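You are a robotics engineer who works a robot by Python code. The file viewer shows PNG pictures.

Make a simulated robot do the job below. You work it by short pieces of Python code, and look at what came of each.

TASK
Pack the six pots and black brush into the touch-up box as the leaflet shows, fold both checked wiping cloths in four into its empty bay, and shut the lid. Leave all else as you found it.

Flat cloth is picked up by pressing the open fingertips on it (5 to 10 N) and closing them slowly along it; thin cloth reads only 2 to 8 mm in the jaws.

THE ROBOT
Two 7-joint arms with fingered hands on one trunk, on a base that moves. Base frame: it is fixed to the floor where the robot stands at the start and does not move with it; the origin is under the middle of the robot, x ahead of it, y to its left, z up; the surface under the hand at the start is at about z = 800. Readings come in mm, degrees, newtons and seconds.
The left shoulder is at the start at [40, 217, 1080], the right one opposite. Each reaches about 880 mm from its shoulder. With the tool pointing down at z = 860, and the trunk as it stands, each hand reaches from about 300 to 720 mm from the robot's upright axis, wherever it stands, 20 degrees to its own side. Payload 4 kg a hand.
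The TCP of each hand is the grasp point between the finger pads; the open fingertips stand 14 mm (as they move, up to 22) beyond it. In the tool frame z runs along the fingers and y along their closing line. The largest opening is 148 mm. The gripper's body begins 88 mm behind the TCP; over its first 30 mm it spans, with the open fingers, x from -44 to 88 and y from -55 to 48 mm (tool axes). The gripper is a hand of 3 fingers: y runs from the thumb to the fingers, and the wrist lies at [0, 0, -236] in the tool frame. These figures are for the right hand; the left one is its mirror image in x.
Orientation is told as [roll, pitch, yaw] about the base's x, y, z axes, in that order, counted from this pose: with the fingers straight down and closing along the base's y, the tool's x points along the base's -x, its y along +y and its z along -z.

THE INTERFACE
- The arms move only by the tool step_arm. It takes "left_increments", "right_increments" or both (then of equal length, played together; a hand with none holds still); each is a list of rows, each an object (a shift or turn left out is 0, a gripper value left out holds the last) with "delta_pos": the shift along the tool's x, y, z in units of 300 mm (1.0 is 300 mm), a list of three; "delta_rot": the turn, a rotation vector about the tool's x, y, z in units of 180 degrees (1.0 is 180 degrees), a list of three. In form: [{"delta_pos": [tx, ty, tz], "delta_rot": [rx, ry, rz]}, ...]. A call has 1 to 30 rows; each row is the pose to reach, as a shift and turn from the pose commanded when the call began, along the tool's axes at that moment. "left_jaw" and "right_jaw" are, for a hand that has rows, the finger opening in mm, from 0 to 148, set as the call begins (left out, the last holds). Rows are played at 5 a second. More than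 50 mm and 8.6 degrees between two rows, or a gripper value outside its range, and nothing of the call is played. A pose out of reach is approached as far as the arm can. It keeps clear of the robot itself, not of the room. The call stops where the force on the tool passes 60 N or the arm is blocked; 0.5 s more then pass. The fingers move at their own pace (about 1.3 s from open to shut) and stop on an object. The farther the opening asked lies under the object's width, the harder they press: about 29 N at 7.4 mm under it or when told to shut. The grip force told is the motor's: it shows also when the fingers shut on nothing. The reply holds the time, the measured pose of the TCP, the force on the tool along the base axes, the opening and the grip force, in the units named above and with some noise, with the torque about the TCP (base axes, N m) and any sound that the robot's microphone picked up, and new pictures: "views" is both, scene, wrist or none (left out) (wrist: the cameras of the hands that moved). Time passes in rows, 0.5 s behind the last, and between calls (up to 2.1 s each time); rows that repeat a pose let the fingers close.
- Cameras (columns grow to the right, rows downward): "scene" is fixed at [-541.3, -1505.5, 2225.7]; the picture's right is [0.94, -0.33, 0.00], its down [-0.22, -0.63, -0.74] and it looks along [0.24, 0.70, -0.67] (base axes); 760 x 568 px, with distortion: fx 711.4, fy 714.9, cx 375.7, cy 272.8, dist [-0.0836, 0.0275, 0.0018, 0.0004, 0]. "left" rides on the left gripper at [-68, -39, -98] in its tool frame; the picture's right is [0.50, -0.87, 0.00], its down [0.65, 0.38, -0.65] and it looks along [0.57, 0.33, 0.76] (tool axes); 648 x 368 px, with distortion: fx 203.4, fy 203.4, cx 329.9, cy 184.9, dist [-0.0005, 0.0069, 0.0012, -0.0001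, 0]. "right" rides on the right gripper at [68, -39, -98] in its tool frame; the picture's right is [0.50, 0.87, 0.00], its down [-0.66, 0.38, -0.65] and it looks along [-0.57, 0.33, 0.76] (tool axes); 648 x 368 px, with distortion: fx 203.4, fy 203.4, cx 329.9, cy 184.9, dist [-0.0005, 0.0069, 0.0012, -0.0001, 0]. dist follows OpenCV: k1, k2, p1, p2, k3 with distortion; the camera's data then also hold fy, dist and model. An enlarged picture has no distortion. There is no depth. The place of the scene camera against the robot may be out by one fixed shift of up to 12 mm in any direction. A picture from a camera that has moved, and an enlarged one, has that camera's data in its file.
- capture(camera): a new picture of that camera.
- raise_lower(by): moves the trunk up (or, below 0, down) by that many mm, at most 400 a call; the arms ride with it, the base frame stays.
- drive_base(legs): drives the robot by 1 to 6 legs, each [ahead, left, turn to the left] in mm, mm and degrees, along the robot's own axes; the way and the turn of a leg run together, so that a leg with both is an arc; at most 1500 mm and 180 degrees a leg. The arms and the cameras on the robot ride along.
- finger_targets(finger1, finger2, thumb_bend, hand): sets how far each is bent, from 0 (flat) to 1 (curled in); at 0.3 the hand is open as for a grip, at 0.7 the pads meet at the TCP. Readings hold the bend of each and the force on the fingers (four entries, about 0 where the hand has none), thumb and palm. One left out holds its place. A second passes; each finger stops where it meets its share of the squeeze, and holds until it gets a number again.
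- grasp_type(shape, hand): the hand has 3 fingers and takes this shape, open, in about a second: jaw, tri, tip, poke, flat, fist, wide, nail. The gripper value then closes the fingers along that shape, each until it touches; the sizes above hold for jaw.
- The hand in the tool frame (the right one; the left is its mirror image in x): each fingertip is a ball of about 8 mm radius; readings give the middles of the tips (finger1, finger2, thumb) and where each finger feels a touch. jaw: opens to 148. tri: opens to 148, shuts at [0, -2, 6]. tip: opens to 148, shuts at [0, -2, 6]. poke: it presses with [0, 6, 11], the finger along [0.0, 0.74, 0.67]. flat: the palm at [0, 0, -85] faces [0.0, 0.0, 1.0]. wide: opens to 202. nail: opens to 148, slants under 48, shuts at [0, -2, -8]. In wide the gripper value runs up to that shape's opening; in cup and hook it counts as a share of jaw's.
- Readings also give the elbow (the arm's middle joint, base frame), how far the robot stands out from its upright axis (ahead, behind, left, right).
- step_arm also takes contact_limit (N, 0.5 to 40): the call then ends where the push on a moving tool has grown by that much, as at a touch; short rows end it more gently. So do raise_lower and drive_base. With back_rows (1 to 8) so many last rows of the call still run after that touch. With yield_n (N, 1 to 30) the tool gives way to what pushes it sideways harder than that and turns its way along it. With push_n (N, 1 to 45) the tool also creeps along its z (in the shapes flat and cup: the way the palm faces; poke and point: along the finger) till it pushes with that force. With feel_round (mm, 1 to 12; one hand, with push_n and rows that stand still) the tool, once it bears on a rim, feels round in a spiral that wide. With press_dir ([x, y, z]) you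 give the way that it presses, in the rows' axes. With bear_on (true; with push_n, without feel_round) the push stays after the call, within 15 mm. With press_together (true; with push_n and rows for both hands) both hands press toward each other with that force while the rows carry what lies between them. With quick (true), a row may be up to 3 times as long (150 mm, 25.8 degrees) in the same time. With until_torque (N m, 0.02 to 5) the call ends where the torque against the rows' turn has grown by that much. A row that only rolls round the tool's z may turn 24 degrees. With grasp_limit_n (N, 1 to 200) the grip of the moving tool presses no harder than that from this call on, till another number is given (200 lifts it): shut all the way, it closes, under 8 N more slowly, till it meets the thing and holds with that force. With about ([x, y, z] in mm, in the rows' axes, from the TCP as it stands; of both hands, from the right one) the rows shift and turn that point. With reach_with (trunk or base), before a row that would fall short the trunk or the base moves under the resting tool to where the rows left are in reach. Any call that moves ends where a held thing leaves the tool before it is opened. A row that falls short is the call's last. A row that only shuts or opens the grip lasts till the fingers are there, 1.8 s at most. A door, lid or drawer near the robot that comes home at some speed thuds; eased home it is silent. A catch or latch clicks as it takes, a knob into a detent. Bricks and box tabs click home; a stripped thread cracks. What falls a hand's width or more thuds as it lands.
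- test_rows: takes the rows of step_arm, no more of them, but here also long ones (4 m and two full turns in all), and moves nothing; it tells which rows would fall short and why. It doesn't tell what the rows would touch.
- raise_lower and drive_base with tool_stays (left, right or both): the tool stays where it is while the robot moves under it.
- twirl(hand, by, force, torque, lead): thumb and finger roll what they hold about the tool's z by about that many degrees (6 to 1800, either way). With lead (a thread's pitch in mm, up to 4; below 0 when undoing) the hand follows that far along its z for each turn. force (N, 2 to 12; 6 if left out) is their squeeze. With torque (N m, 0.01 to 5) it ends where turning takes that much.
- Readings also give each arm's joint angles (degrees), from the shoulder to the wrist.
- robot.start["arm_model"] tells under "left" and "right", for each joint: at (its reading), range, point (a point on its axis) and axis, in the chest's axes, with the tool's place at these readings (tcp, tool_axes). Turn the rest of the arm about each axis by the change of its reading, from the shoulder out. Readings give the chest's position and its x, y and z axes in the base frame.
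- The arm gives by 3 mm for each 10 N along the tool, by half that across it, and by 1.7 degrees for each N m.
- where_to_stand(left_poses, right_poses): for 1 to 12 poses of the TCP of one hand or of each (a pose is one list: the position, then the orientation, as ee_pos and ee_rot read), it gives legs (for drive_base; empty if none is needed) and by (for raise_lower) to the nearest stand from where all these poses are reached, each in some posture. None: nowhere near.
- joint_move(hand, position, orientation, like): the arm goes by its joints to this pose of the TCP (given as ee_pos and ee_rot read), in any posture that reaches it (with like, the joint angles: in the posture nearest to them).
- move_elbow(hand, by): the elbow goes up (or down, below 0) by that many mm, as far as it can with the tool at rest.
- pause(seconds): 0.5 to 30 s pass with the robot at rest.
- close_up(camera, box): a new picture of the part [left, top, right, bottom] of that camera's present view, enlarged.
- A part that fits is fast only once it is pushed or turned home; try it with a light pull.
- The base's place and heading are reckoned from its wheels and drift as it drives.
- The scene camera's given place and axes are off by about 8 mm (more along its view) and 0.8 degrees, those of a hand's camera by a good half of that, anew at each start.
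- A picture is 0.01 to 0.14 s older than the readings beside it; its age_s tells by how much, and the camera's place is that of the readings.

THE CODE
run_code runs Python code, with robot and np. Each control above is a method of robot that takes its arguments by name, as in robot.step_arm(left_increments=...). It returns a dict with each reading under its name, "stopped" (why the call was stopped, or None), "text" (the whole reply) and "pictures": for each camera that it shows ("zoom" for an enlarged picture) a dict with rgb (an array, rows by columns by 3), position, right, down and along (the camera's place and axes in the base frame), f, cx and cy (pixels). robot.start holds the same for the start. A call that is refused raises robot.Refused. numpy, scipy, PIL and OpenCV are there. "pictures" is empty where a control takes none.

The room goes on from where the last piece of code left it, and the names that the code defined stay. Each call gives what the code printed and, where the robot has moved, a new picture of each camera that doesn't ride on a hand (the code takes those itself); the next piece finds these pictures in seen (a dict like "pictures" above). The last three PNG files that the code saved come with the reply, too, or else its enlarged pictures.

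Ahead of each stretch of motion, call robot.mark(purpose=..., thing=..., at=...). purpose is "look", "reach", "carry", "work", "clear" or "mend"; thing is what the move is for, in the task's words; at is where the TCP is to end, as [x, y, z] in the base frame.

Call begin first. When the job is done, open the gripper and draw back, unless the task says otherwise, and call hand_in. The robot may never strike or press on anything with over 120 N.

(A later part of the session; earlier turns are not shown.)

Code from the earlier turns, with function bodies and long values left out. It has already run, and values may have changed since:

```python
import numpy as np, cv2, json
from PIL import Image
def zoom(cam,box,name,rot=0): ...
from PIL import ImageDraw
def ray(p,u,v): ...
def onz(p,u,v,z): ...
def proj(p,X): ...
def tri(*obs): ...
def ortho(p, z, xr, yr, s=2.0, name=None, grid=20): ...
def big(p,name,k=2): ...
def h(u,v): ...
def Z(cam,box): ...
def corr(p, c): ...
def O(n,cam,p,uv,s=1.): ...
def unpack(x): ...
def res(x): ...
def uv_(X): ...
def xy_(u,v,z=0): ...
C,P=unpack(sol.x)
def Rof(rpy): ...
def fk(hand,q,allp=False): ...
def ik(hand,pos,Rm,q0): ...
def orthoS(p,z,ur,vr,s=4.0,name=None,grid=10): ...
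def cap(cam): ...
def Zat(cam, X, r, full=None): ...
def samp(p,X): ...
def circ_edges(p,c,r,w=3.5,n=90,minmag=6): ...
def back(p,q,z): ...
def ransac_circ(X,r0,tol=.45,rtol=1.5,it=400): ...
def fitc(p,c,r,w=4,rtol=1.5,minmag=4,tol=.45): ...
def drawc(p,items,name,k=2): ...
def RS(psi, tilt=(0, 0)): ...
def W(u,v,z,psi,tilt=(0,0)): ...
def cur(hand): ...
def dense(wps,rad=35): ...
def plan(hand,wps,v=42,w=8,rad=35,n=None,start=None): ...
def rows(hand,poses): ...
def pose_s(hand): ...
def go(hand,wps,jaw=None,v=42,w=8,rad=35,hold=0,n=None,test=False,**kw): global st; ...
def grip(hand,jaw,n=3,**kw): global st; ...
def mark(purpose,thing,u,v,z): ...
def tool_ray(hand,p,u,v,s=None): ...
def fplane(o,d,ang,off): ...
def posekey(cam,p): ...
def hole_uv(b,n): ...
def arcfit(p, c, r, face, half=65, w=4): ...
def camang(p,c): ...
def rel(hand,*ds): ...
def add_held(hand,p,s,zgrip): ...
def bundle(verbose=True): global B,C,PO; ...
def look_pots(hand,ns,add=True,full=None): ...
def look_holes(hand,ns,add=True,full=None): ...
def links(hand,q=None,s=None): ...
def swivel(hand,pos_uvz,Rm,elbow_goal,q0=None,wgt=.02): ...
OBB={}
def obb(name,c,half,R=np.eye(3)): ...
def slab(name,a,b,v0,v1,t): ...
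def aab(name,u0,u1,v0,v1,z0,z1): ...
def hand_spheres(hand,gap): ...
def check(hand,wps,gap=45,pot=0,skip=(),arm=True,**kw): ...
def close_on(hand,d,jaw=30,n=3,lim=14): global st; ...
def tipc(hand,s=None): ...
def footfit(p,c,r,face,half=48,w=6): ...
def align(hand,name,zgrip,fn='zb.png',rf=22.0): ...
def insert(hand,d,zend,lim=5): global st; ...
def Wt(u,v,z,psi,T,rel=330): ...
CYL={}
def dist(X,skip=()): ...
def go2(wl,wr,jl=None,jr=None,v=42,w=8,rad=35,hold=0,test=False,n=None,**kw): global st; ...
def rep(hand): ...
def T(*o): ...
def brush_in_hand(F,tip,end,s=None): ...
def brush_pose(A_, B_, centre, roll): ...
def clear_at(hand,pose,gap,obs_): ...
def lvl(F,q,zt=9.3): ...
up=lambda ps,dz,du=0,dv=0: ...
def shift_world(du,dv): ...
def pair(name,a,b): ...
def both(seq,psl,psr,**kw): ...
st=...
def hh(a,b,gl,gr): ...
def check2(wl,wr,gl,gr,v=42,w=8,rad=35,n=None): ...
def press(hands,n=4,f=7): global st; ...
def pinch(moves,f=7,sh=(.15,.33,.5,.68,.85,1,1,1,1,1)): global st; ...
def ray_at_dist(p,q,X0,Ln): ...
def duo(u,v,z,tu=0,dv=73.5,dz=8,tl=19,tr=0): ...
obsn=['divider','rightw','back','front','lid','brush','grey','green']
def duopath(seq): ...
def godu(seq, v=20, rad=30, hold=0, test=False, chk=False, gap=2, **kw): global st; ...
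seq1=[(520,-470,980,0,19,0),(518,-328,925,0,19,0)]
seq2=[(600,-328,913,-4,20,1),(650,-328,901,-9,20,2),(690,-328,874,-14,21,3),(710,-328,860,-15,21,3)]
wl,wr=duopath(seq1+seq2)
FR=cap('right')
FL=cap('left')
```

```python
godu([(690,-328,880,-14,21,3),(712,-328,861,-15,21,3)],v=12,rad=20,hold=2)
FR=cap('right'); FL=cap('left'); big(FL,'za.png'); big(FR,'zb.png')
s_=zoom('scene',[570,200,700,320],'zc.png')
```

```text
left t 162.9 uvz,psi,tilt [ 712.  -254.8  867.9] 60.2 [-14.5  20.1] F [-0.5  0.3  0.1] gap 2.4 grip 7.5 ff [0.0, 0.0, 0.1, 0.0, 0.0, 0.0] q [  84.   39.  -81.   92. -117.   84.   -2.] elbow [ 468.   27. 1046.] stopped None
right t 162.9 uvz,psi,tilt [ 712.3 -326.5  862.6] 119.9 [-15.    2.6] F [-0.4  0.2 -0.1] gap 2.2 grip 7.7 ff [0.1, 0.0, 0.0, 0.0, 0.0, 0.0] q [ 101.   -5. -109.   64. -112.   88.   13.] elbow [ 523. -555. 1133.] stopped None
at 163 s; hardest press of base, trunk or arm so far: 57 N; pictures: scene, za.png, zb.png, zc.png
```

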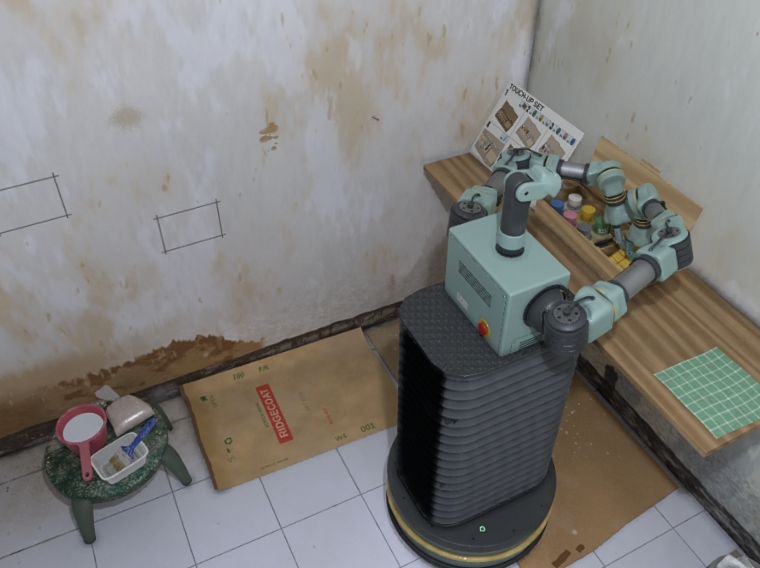

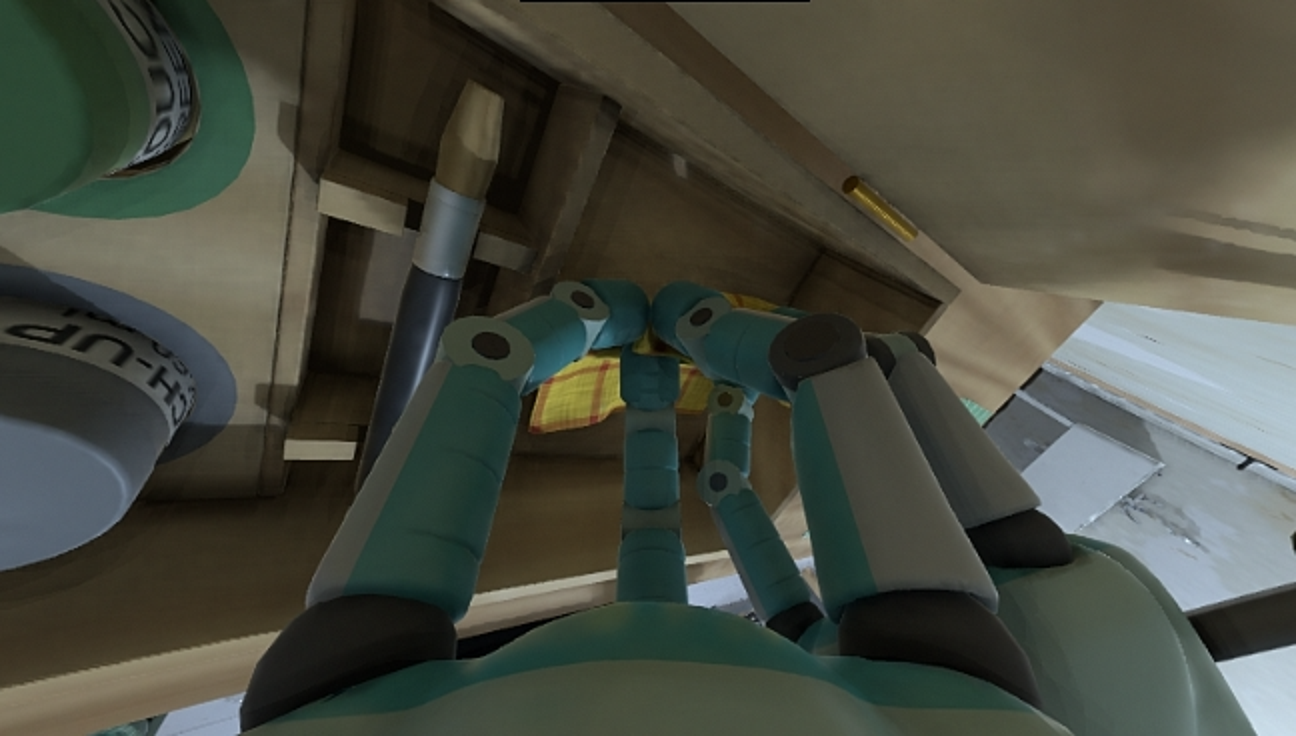

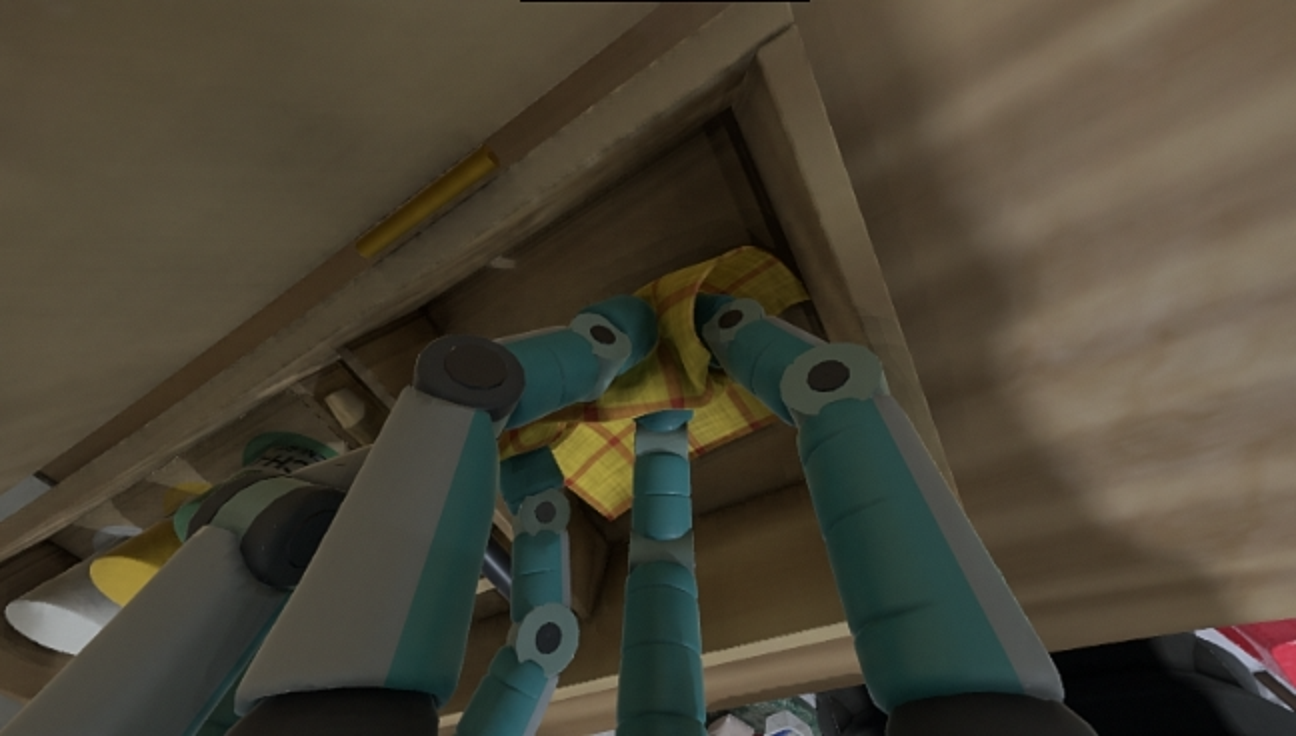

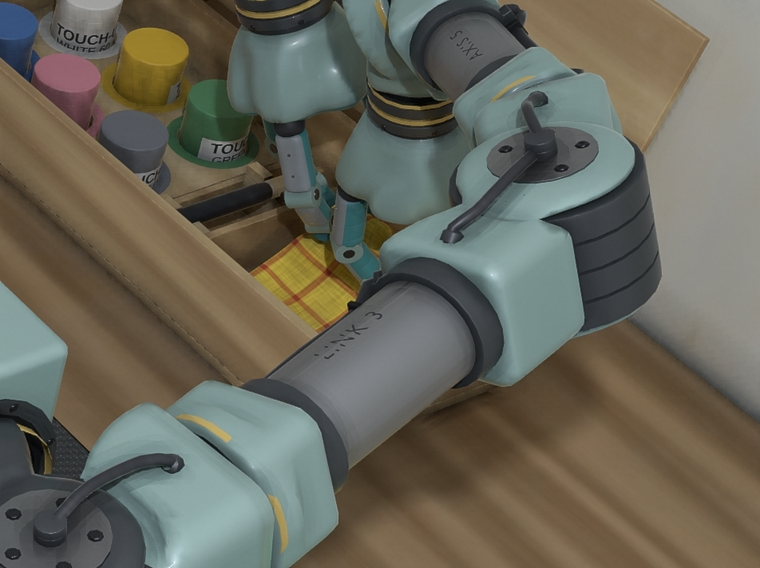

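```python
Lc=corr(FL,C['left']); Rc=corr(FR,C['right'])
print('upper tube corner',T((Lc,(530,432)),(Rc,(612,520))))
for q in [(745,245),(808,300),(640,292),(790,420),(700,450)]: print(q,[uv_(onz(Rc,*h(*q),z)).round() for z in (808,825)])
a=Z('right',[290,105,430,235]); big(a,'za.png'); b=Z('left',[250,125,420,230]); big(b,'zb.png')
```

```text
upper tube corner (array([ 636.5, -251. ,  824.6]), [0.9, 0.9])
(745, 245) [array([ 723., -361.,  808.]), array([ 726., -361.,  825.])]
(808, 300) [array([ 692., -374.,  808.]), array([ 698., -372.,  825.])]
(640, 292) [array([ 726., -317.,  808.]), array([ 728., -321.,  825.])]
(790, 420) [array([ 643., -347.,  808.]), array([ 655., -348.,  825.])]
(700, 450) [array([ 646., -303.,  808.]), array([ 657., -309.,  825.])]
at 163 s; hardest press of base, trunk or arm so far: 57 N; pictures: za.png, zb.png
```

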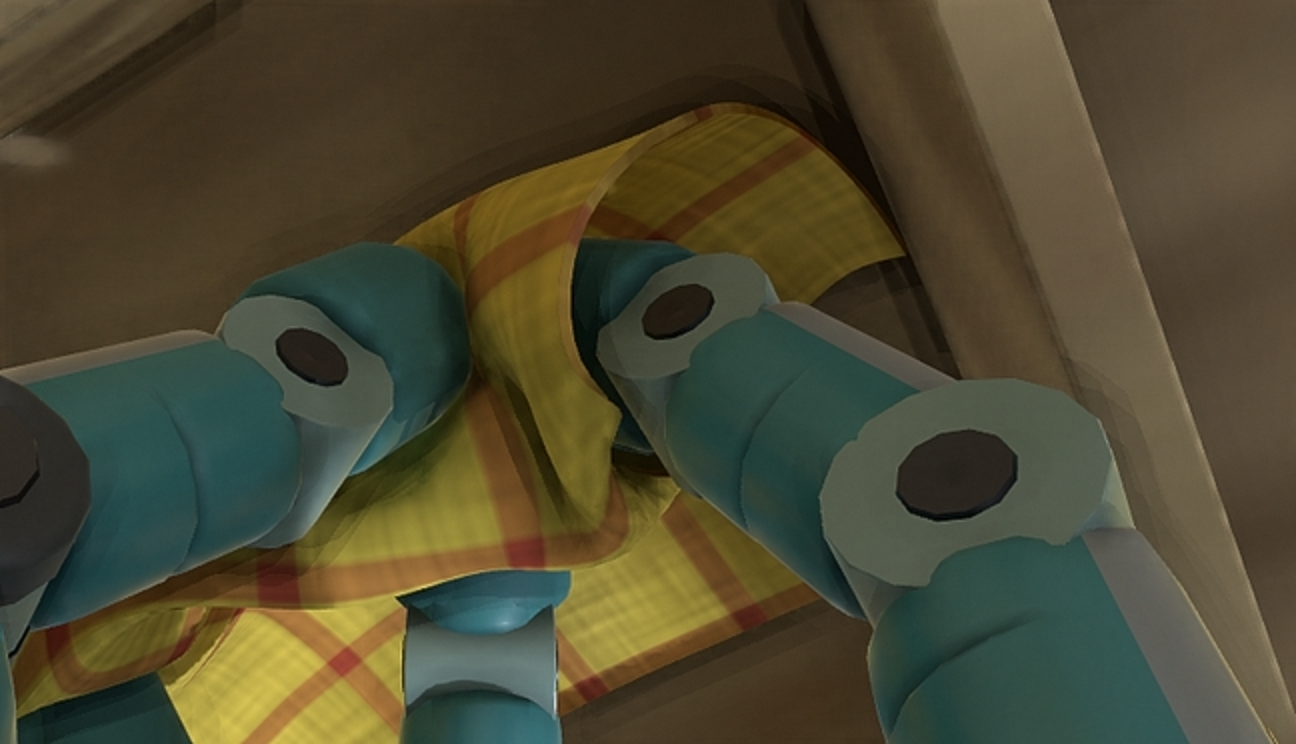

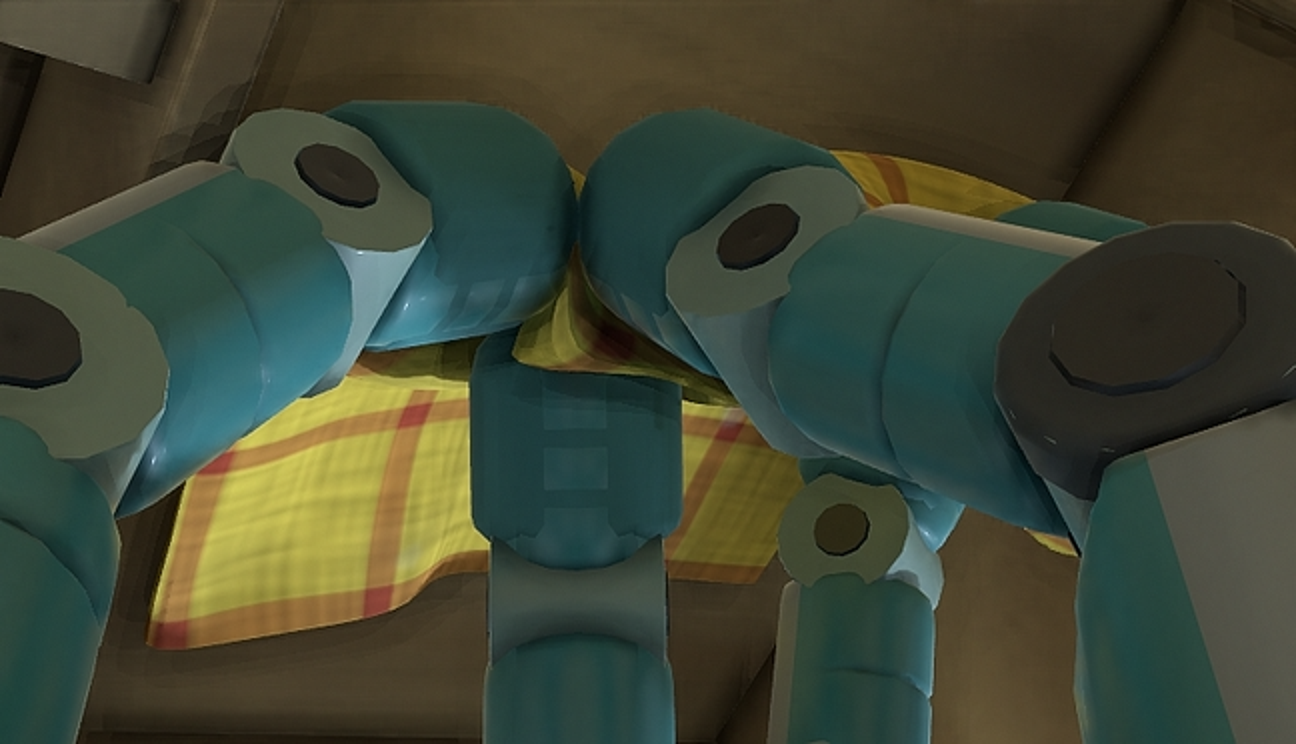

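```python
import inspect
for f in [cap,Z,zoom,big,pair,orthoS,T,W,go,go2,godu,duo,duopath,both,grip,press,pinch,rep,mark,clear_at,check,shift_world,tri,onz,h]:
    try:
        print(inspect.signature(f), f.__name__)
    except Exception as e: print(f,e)
pl=cap('left'); pr=cap('right'); ps=cap('scene')
big(pl,'l.png'); big(pr,'r.png')
rep('left'); rep('right')
```

```text
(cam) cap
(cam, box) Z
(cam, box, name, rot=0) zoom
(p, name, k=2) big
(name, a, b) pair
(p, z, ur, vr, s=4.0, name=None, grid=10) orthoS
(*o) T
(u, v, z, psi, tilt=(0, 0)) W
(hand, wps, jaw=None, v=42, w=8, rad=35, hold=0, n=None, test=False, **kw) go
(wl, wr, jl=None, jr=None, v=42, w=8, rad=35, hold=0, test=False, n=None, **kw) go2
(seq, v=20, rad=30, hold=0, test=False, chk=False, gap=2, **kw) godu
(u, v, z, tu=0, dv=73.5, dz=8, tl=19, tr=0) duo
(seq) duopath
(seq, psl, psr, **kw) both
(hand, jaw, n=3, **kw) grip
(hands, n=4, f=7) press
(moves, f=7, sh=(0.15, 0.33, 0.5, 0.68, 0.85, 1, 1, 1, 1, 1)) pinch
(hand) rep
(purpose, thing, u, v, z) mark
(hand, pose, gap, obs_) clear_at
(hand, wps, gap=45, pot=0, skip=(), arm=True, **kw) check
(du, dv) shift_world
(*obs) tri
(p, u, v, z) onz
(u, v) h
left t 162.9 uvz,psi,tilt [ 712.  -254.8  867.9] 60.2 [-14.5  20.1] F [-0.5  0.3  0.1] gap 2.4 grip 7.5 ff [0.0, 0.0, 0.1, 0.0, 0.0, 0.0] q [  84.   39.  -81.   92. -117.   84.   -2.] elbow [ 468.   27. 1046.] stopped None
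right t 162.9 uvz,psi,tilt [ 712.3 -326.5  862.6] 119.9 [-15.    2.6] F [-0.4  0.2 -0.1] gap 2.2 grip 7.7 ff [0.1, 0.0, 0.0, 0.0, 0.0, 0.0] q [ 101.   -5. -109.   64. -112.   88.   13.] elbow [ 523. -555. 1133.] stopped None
at 163 s; hardest press of base, trunk or arm so far: 57 N; pictures: l.png, r.png
```

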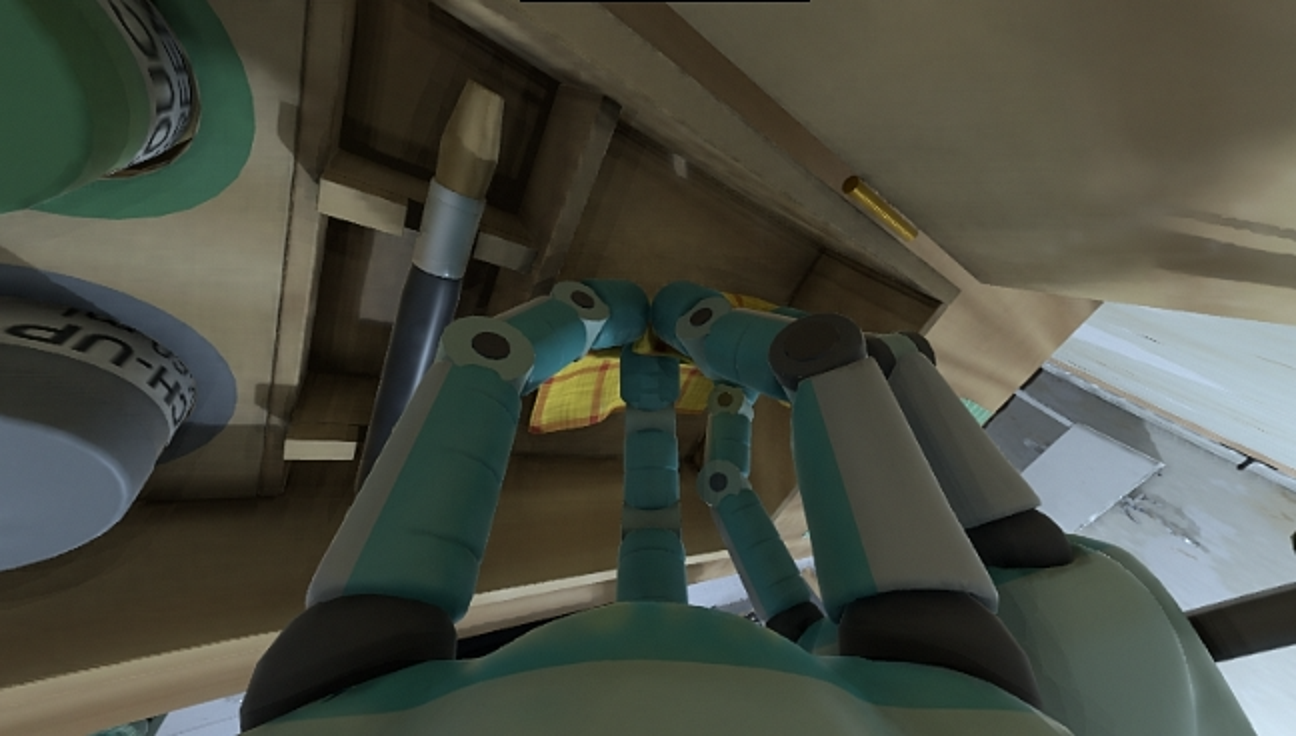

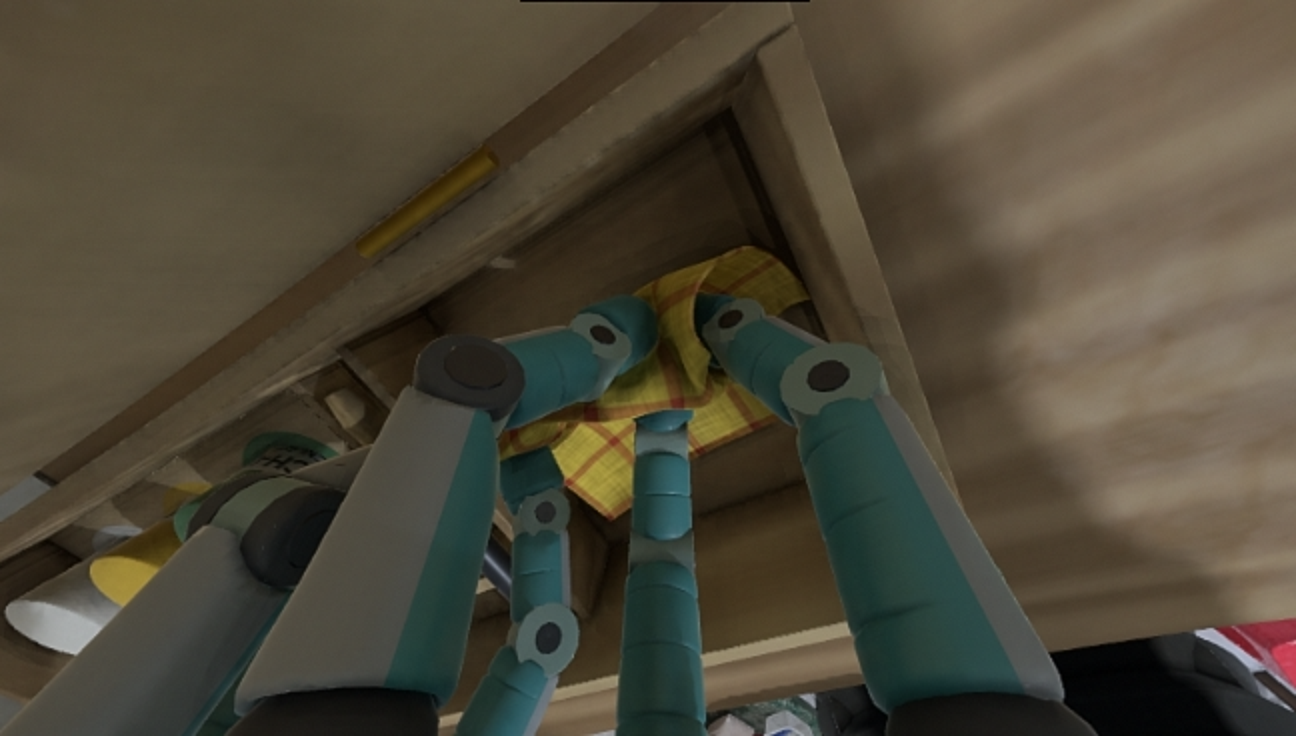

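```python
print(OBB.keys()); print(CYL.keys())
for k,v in OBB.items(): print(k, [np.round(x,1) if hasattr(x,'__len__') else x for x in v])
zoom('right',[230,100,430,290],'zr.png'); zoom('left',[240,120,420,250],'zl.png'); zoom('scene',[300,130,560,330],'zs.png')
```

```text
dict_keys(['leaflet', 'lid', 'sidewall', 'backwall', 'front', 'back', 'leftw', 'rightw', 'divider', 'shelf', 'plate', 'crF1', 'crF2', 'crB1', 'crB2', 'brush'])
dict_keys(['green', 'yellow', 'white', 'grey', 'blue', 'pink'])
leaflet [array([682. , 281.5, 934.5]), array([153.5, 212.5,   3. ]), array([[ 0.5,  0. , -0.9],
       [ 0. ,  1. ,  0. ],
       [ 0.9,  0. ,  0.5]])]
lid [array([ 800.5, -163. ,  963.5]), array([ 89.9, 222. ,   4. ]), array([[ 0.3,  0. , -1. ],
       [ 0. ,  1. ,  0. ],
       [ 1. ,  0. ,  0.3]])]
sidewall [array([-496.,  722., 1500.]), array([1500.,  177., 1500.]), array([[1., 0., 0.],
       [0., 1., 0.],
       [0., 0., 1.]])]
backwall [array([1037., -701., 1500.]), array([ 167., 1300., 1500.]), array([[1., 0., 0.],
       [0., 1., 0.],
       [0., 0., 1.]])]
front [array([ 600.5, -163.5,  838.5]), array([  3.5, 221.5,  38.5]), array([[1., 0., 0.],
       [0., 1., 0.],
       [0., 0., 1.]])]
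back [array([ 766.5, -163.5,  838.5]), array([  3.5, 221.5,  38.5]), array([[1., 0., 0.],
       [0., 1., 0.],
       [0., 0., 1.]])]
leftw [array([682. ,  54.5, 838.5]), array([87. ,  3.5, 38.5]), array([[1., 0., 0.],
       [0., 1., 0.],
       [0., 0., 1.]])]
rightw [array([ 682. , -381.5,  838.5]), array([87. ,  3.5, 38.5]), array([[1., 0., 0.],
       [0., 1., 0.],
       [0., 0., 1.]])]
divider [array([ 683.5, -223. ,  824. ]), array([79.5,  2.5, 24. ]), array([[1., 0., 0.],
       [0., 1., 0.],
       [0., 0., 1.]])]
shelf [array([ 648., -204.,  785.]), array([236., 697.,  15.]), array([[1., 0., 0.],
       [0., 1., 0.],
       [0., 0., 1.]])]
plate [array([683.5, -59.5, 813.6]), array([ 79.5, 110.5,  13.6]), array([[1., 0., 0.],
       [0., 1., 0.],
       [0., 0., 1.]])]
crF1 [array([ 639. , -178.5,  820. ]), array([ 4. ,  8.5, 20. ]), array([[1., 0., 0.],
       [0., 1., 0.],
       [0., 0., 1.]])]
crF2 [array([ 639. , -212.2,  820. ]), array([ 4. ,  8.2, 20. ]), array([[1., 0., 0.],
       [0., 1., 0.],
       [0., 0., 1.]])]
crB1 [array([ 716. , -178.5,  820. ]), array([ 4. ,  8.5, 20. ]), array([[1., 0., 0.],
       [0., 1., 0.],
       [0., 0., 1.]])]
crB2 [array([ 716. , -212.2,  820. ]), array([ 4. ,  8.2, 20. ]), array([[1., 0., 0.],
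       [0., 1., 0.],
       [0., 0., 1.]])]
brush [array([ 684., -196.,  840.]), array([72.,  7.,  7.]), array([[1., 0., 0.],
       [0., 1., 0.],
       [0., 0., 1.]])]
at 163 s; hardest press of base, trunk or arm so far: 57 N; pictures: zr.png, zl.png, zs.png
```

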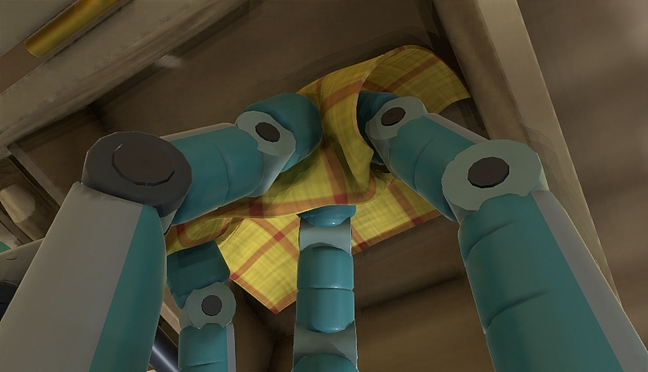

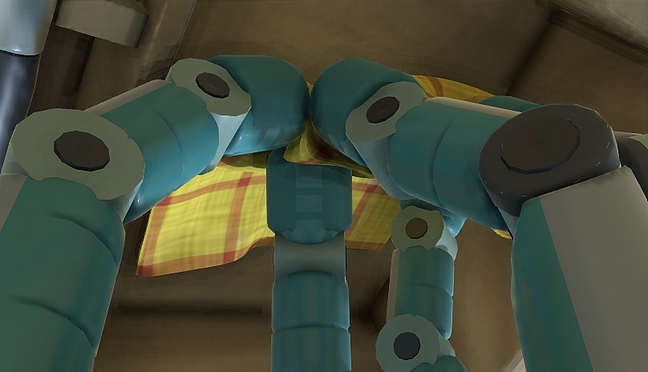

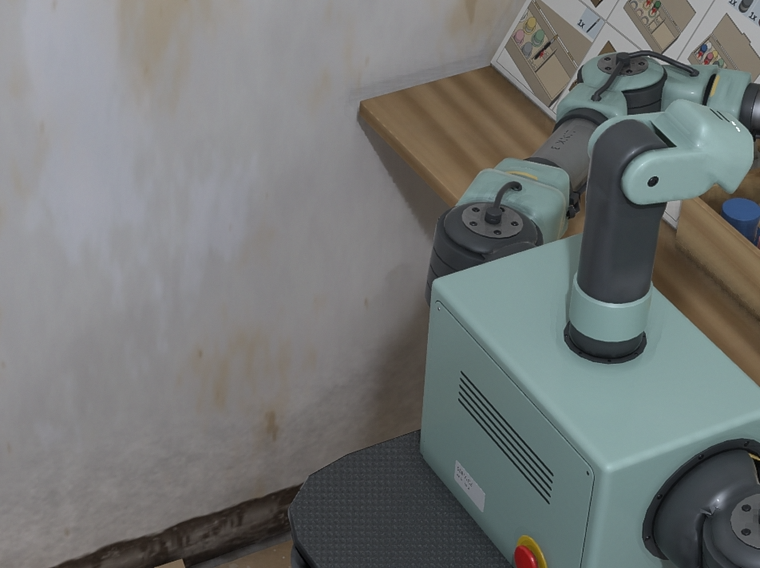

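```python
big(ps,'s.png'); zoom('scene',[480,180,720,360],'zs.png'); zoom('scene',[455,70,605,190],'zs2.png')
import os; print(sorted(os.listdir('.')))
```

```text
['.link', '.mark', '.new', '.shown', 'l.png', 'left0.png', 'now.json', 'oL.png', 'oR.png', 'oS.png', 'pics', 'printed.txt', 'r.png', 'rA.png', 'right0.png', 's.png', 'sA.png', 'sB.png', 'z0.png', 'za.png', 'zb.png', 'zc.png', 'zd.png', 'ze.png', 'zf.png', 'zl.png', 'zr.png', 'zs.png', 'zs2.png']
at 163 s; hardest press of base, trunk or arm so far: 57 N; pictures: s.png, zs.png, zs2.png
```

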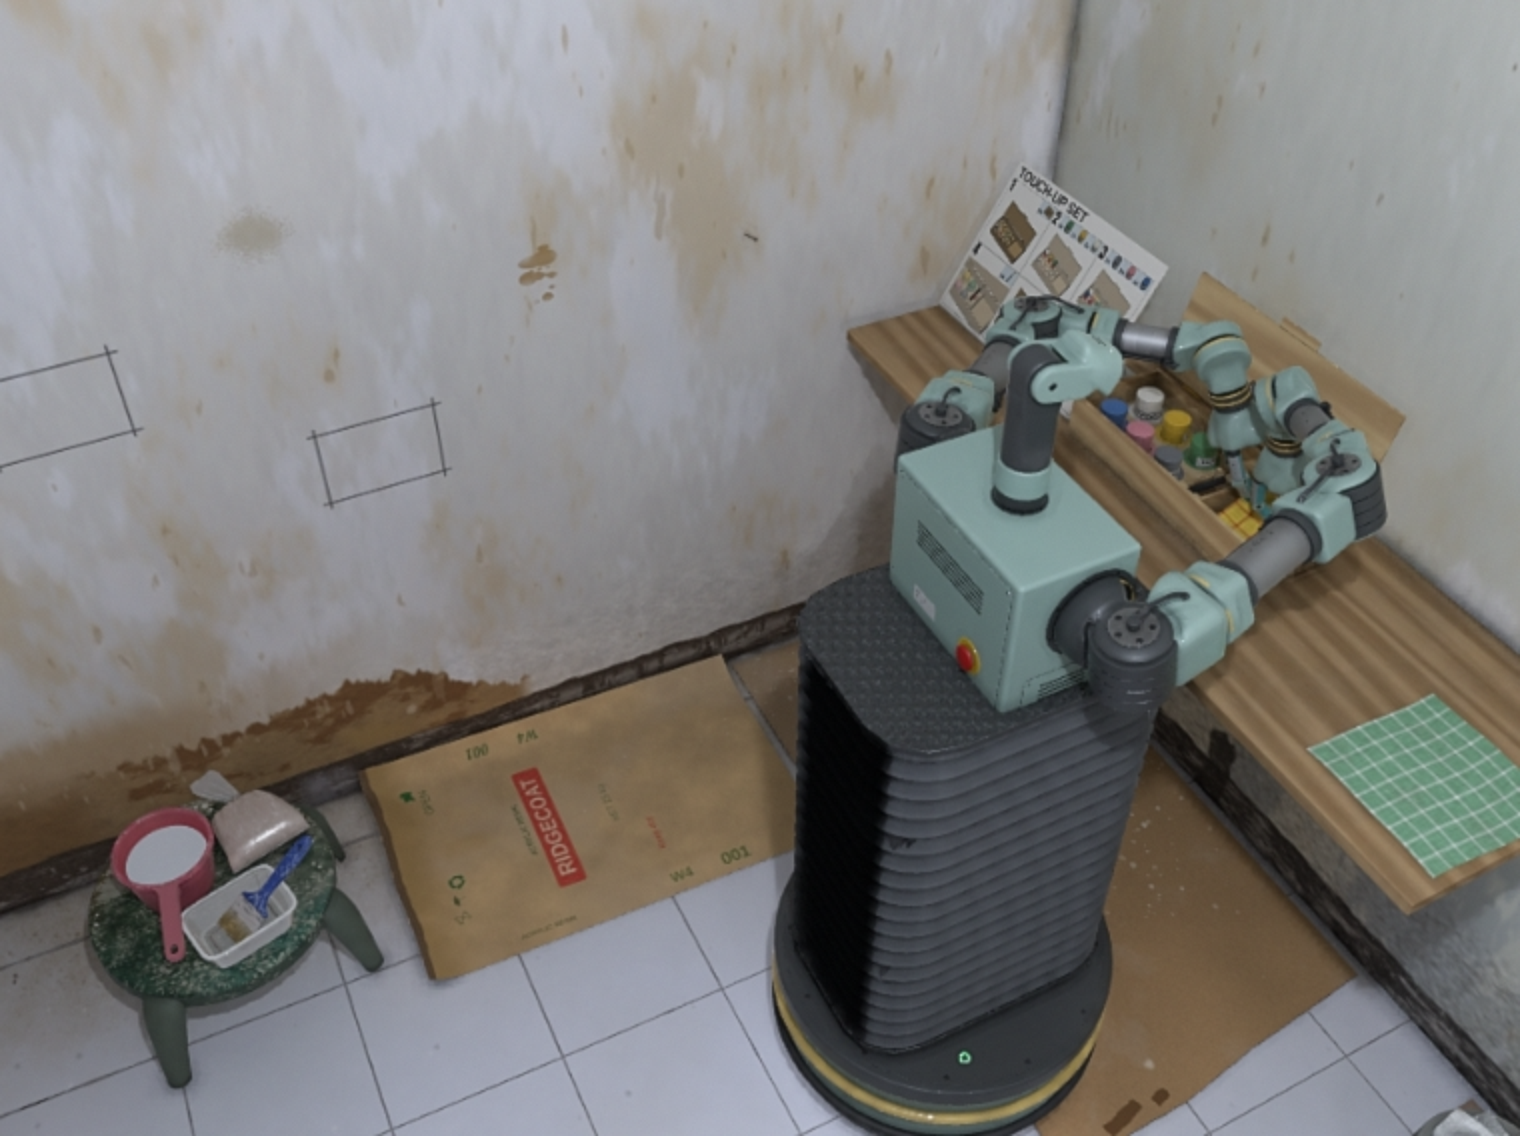

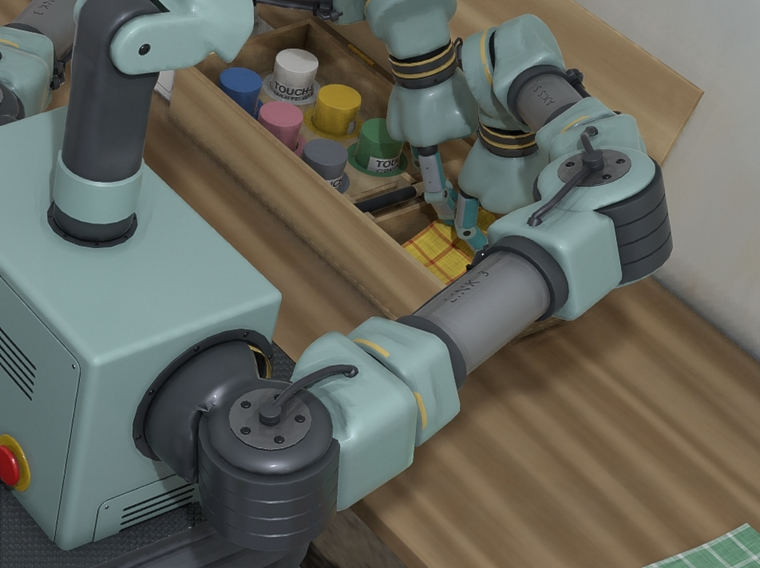

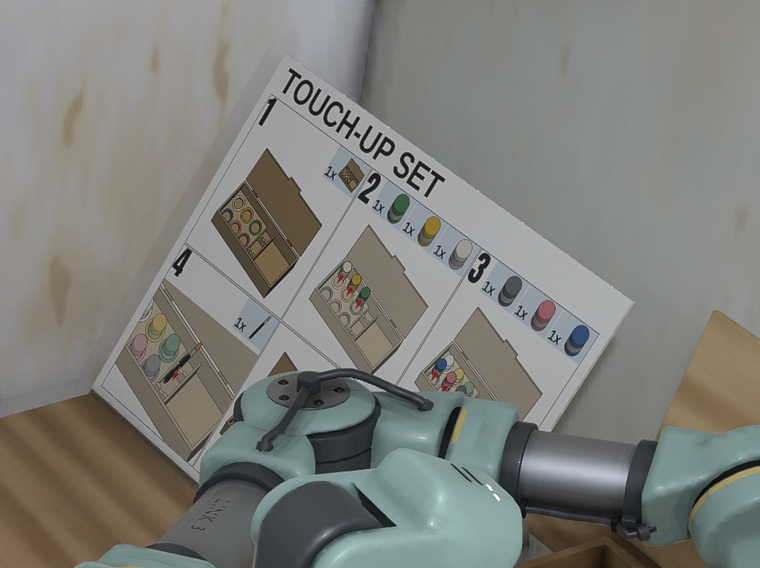

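```python
names=['front','back','rightw','divider','lid','brush','crF2','crB2']
def sph(hand,gap):
    s=hand_spheres(hand,gap); return np.array([x[0] for x in s]),np.array([x[1] for x in s])
M_uv=np.array([uv_(e) for e in np.eye(3)]).T
def fastclear(hand,pose,gap,names=names,cyl=('green','grey')):
    X,r=sph(hand,gap); P=(M_uv@(pose[0][:,None]+pose[1]@X.T)).T; o={}
    for n in names:
        c,hf,R=OBB[n]; o[n]=float((np.linalg.norm(np.maximum(np.abs((P-c)@R)-hf,0),axis=1)-r).min())
    for n in cyl:
        c,zt=CYL[n]; o[n]=float((np.hypot(np.maximum(np.linalg.norm(P[:,:2]-c,axis=1)-22.4,0),np.maximum(P[:,2]-zt,0))-r).min())
    return o
def fasthh(a,b,gl,gr):
    X,r=sph('left',gl); Y,r2=sph('right',gr); P=(a[0][:,None]+a[1]@X.T).T; Q=(b[0][:,None]+b[1]@Y.T).T
    return float((np.linalg.norm(P[:,None]-Q[None],axis=2)-r[:,None]-r2[None]).min())
def worst(o): k=min(o,key=o.get); return k,round(o[k],1)
print(uv_(np.array([1.,0,0])),fastclear('left',cur('left'),2),fastclear('right',cur('right'),2),fasthh(cur('left'),cur('right'),2,2))
import itertools
for u in (630,645,660,675,690,705,720,735):
    out=[]
    for z in (830,840,850,860,870):
        best=(-99,)
        for v,tu,tl,tr,dz in itertools.product((-331,-327,-323,-319),(-24,-16,-8,0,8),(12,16,20,24),(-4,0,4,8),(0,8)):
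            a,b=duo(u,v,z,tu,dz=dz,tl=tl,tr=tr)
            cr=min(fastclear('right',b,2,['front','back','rightw','lid'],()).values())
            if cr<best[0]: continue
            cl=min(fastclear('left',a,2).values())
            if cl<best[0]: continue
            m=min(cl,cr,fasthh(a,b,2,2))
            if m>best[0]: best=(round(m,1),v,tu,tl,tr,dz)
        out.append((z,best))
    print(u,out)
```

```text
[ 0.99 -0.13  0.  ] {'front': 54.09440798558917, 'back': 27.964553920481052, 'rightw': 101.74167041565858, 'divider': 9.115468177815046, 'lid': 16.54810582319736, 'brush': 18.81939665181474, 'crF2': 60.877655279806504, 'crB2': 17.357729670648325, 'green': 48.65093394338781, 'grey': 65.06191820587551} {'front': 51.195647851566555, 'back': 24.11159549044062, 'rightw': 9.311258781484852, 'divider': 76.63797433277136, 'lid': 24.319422686828744, 'brush': 98.08329062970496, 'crF2': 88.53764378968063, 'crB2': 87.91789159720113, 'green': 151.8445275071019, 'grey': 147.320914152498} 7.802355738035757
630 [(830, (-10.5, -331, -24, 12, -4, 0)), (840, (-10.5, -331, -24, 12, -4, 0)), (850, (-10.5, -331, -24, 12, -4, 0)), (860, (-7.8, -319, 8, 24, -4, 8)), (870, (-1.7, -319, 8, 24, -4, 8))]
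645 [(830, (-8.5, -323, 8, 20, 8, 8)), (840, (-5.6, -331, 0, 12, 0, 8)), (850, (2.1, -323, 8, 12, -4, 8)), (860, (6.8, -319, 8, 20, -4, 8)), (870, (9.1, -319, 8, 24, -4, 8))]
660 [(830, (-8.5, -323, 8, 20, 8, 8)), (840, (-5.6, -331, 0, 12, 0, 8)), (850, (2.2, -323, 0, 12, -4, 8)), (860, (9.0, -323, 0, 20, 0, 8)), (870, (16.0, -319, 0, 24, 0, 8))]
675 [(830, (-8.5, -323, 8, 20, 8, 8)), (840, (-5.6, -331, 0, 12, 0, 8)), (850, (2.2, -323, 0, 12, -4, 8)), (860, (9.0, -323, 0, 20, 0, 8)), (870, (16.0, -319, -16, 24, 0, 8))]
690 [(830, (-8.5, -323, 0, 20, 8, 8)), (840, (-5.6, -331, 0, 12, 0, 8)), (850, (2.2, -323, 0, 12, -4, 8)), (860, (9.0, -323, -8, 20, 0, 8)), (870, (16.2, -319, -24, 24, 0, 8))]
705 [(830, (-8.5, -323, -8, 20, 8, 8)), (840, (-5.7, -331, -8, 12, 0, 8)), (850, (2.1, -323, -8, 12, -4, 8)), (860, (9.0, -323, -8, 20, 0, 8)), (870, (16.2, -319, -24, 24, 0, 8))]
720 [(830, (-8.5, -319, -24, 12, -4, 8)), (840, (-6.1, -327, -16, 12, 0, 8)), (850, (2.0, -323, -16, 12, -4, 8)), (860, (8.9, -323, -16, 20, 0, 8)), (870, (16.2, -319, -24, 24, 0, 8))]
735 [(830, (-8.5, -319, -24, 12, -4, 0)), (840, (-6.1, -327, -16, 12, 0, 8)), (850, (1.1, -327, -24, 16, 0, 8)), (860, (6.3, -319, -24, 24, -4, 8)), (870, (9.4, -319, -24, 24, -4, 8))]
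at 163 s; hardest press of base, trunk or arm so far: 57 N; pictures: none, as the robot has not moved
```

```python
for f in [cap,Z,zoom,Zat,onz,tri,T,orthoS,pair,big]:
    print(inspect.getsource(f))
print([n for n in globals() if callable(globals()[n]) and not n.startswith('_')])
print(uv_(pl['position']),uv_(pr['position']))
```

```text
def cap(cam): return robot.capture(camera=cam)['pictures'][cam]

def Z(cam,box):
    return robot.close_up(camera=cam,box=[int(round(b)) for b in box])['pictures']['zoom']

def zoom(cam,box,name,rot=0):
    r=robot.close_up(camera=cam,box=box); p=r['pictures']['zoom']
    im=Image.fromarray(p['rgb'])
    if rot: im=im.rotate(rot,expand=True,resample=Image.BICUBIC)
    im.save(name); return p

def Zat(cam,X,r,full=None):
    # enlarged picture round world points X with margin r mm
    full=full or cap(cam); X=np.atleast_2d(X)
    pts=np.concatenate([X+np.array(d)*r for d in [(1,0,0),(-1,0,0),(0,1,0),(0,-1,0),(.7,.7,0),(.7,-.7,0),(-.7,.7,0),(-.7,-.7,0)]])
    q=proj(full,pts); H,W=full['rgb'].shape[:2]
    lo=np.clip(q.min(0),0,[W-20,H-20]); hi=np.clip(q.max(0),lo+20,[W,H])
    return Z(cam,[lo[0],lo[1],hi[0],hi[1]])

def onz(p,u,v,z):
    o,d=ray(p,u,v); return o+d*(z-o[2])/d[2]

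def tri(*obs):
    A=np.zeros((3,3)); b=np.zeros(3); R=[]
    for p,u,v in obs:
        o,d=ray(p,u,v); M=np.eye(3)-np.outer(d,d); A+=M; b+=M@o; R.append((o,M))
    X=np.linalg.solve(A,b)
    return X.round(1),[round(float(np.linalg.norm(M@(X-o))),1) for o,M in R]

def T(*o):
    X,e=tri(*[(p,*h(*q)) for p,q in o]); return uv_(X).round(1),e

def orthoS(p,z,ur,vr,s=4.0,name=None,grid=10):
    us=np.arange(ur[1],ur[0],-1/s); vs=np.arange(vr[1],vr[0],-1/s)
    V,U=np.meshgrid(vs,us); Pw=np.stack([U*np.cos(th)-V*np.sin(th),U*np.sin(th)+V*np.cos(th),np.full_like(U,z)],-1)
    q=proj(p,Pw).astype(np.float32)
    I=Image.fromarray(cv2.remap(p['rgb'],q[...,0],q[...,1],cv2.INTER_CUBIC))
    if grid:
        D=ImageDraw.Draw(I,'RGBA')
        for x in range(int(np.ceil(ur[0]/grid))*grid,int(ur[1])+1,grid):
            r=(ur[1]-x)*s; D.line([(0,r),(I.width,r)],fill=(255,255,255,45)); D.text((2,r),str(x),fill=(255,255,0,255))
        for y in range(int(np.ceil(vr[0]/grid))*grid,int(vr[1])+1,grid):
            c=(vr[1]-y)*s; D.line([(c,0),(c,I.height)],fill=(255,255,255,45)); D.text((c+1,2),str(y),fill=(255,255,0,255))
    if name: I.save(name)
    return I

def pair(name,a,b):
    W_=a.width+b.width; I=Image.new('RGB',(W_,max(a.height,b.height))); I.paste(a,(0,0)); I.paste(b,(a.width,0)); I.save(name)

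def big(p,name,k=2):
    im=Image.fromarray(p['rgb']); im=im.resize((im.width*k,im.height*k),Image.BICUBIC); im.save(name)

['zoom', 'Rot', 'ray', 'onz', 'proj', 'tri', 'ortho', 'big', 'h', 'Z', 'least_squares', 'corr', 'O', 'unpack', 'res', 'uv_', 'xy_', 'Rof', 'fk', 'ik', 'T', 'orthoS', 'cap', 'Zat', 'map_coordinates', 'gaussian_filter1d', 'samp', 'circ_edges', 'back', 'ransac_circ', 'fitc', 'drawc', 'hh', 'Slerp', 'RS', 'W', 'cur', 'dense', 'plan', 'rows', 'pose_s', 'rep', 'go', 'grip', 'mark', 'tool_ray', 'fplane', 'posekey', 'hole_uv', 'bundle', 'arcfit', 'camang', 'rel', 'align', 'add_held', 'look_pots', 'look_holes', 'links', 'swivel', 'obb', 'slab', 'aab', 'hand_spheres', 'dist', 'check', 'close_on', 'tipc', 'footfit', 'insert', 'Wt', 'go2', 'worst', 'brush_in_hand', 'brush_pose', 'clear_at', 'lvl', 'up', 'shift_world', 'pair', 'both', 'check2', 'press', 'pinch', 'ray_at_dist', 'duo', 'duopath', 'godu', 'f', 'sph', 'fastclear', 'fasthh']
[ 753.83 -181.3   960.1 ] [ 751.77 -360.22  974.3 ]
at 163 s; hardest press of base, trunk or arm so far: 57 N; pictures: none, as the robot has not moved
```

```python
def overlay(cam,box,pts,name,gain=1.5):
    z=Z(cam,box); zc=corr(z,C[cam]) if cam in C else z
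    im=Image.fromarray(np.clip(z['rgb'].astype(float)*gain,0,255).astype(np.uint8)); k=2; im=im.resize((im.width*k,im.height*k),Image.BICUBIC); D=ImageDraw.Draw(im)
    for X in pts:
        q=proj(zc,xy_(*X)[None])[0]*k+(k-1)/2; D.ellipse([q[0]-2,q[1]-2,q[0]+2,q[1]+2],fill=(255,0,255)); D.text((q[0]+4,q[1]-4),'%d,%d,%d'%tuple(X),fill=(255,255,255))
    im.save(name); return zc
pts=[(u,v,808) for u in (610,640,670,700,730,760) for v in (-245,-300,-372)]
zl=overlay('left',[250,130,420,250],pts,'zl.png'); zr=overlay('right',[240,100,430,290],pts,'zr.png')
```

```text
at 163 s; hardest press of base, trunk or arm so far: 57 N; pictures: zl.png, zr.png
```

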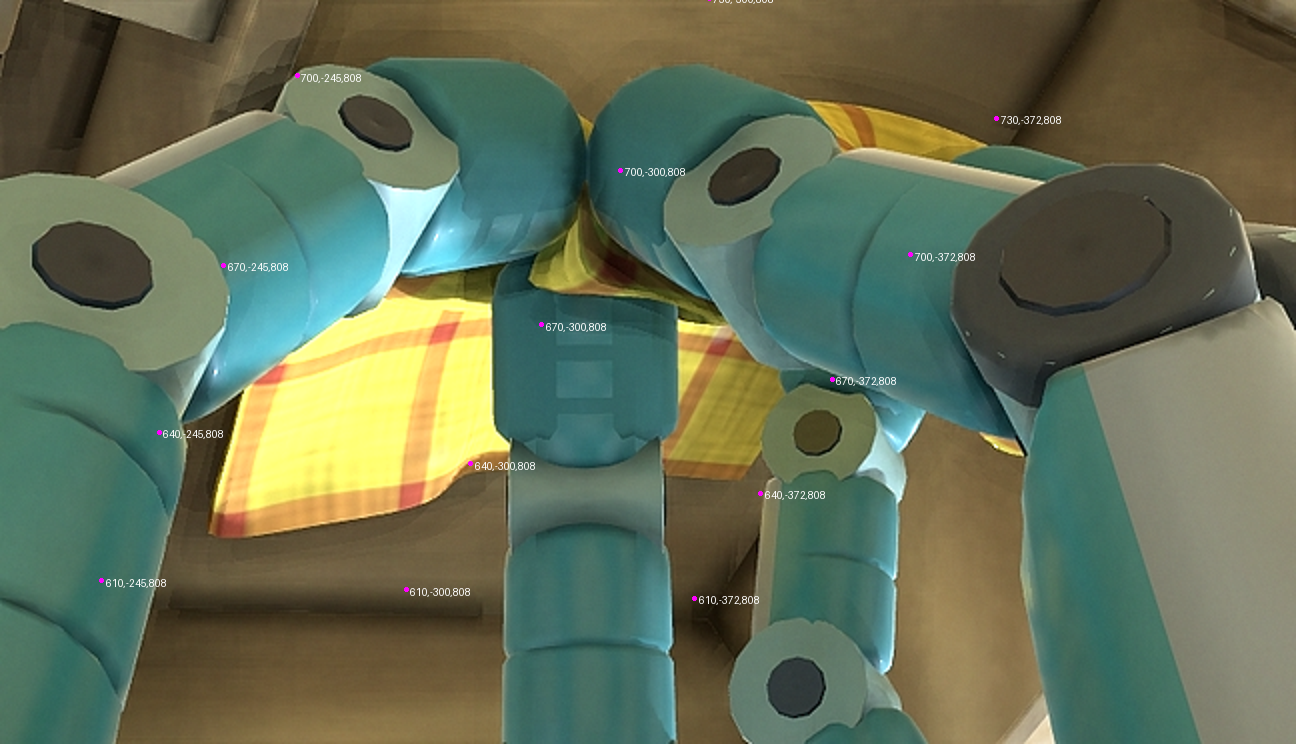

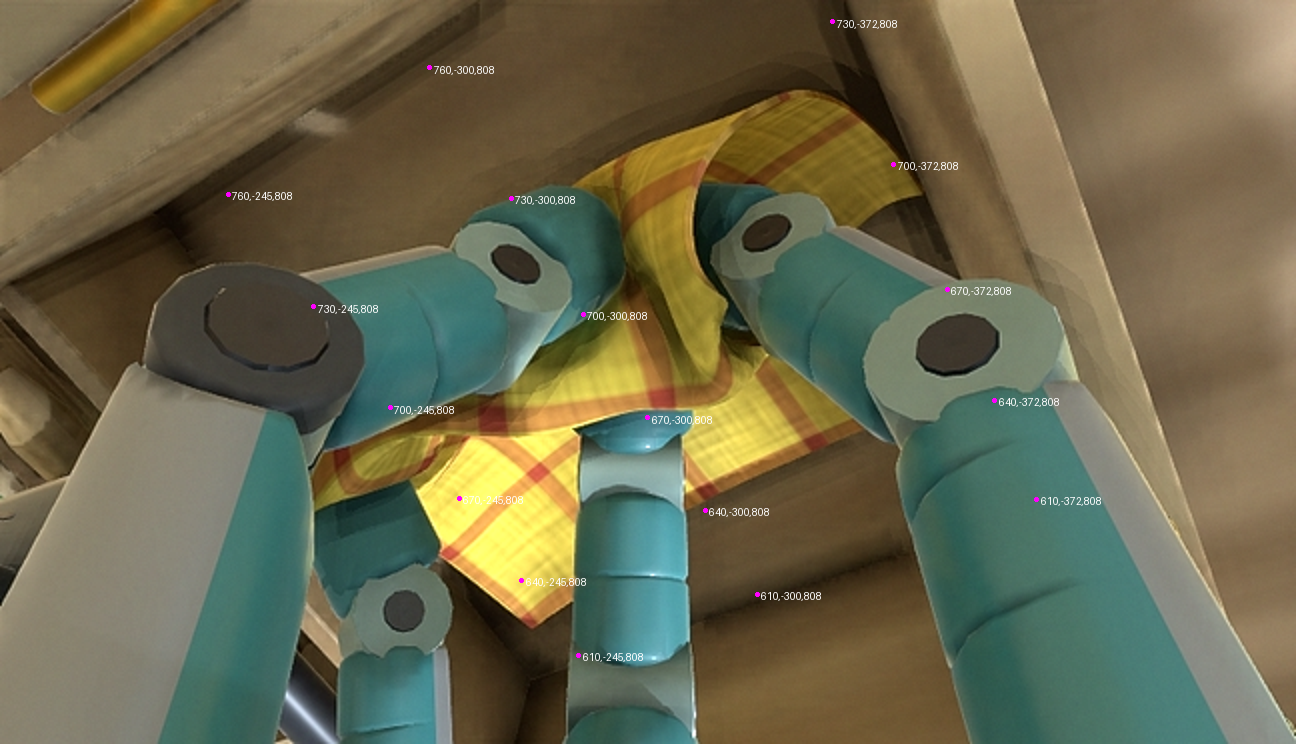

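```python
zr=overlay('right',[345,110,425,175],[],'zr.png',gain=2.0)
zs=overlay('scene',[595,235,655,280],[],'zs.png',gain=1.5)
```

```text
at 163 s; hardest press of base, trunk or arm so far: 57 N; pictures: zr.png, zs.png
```

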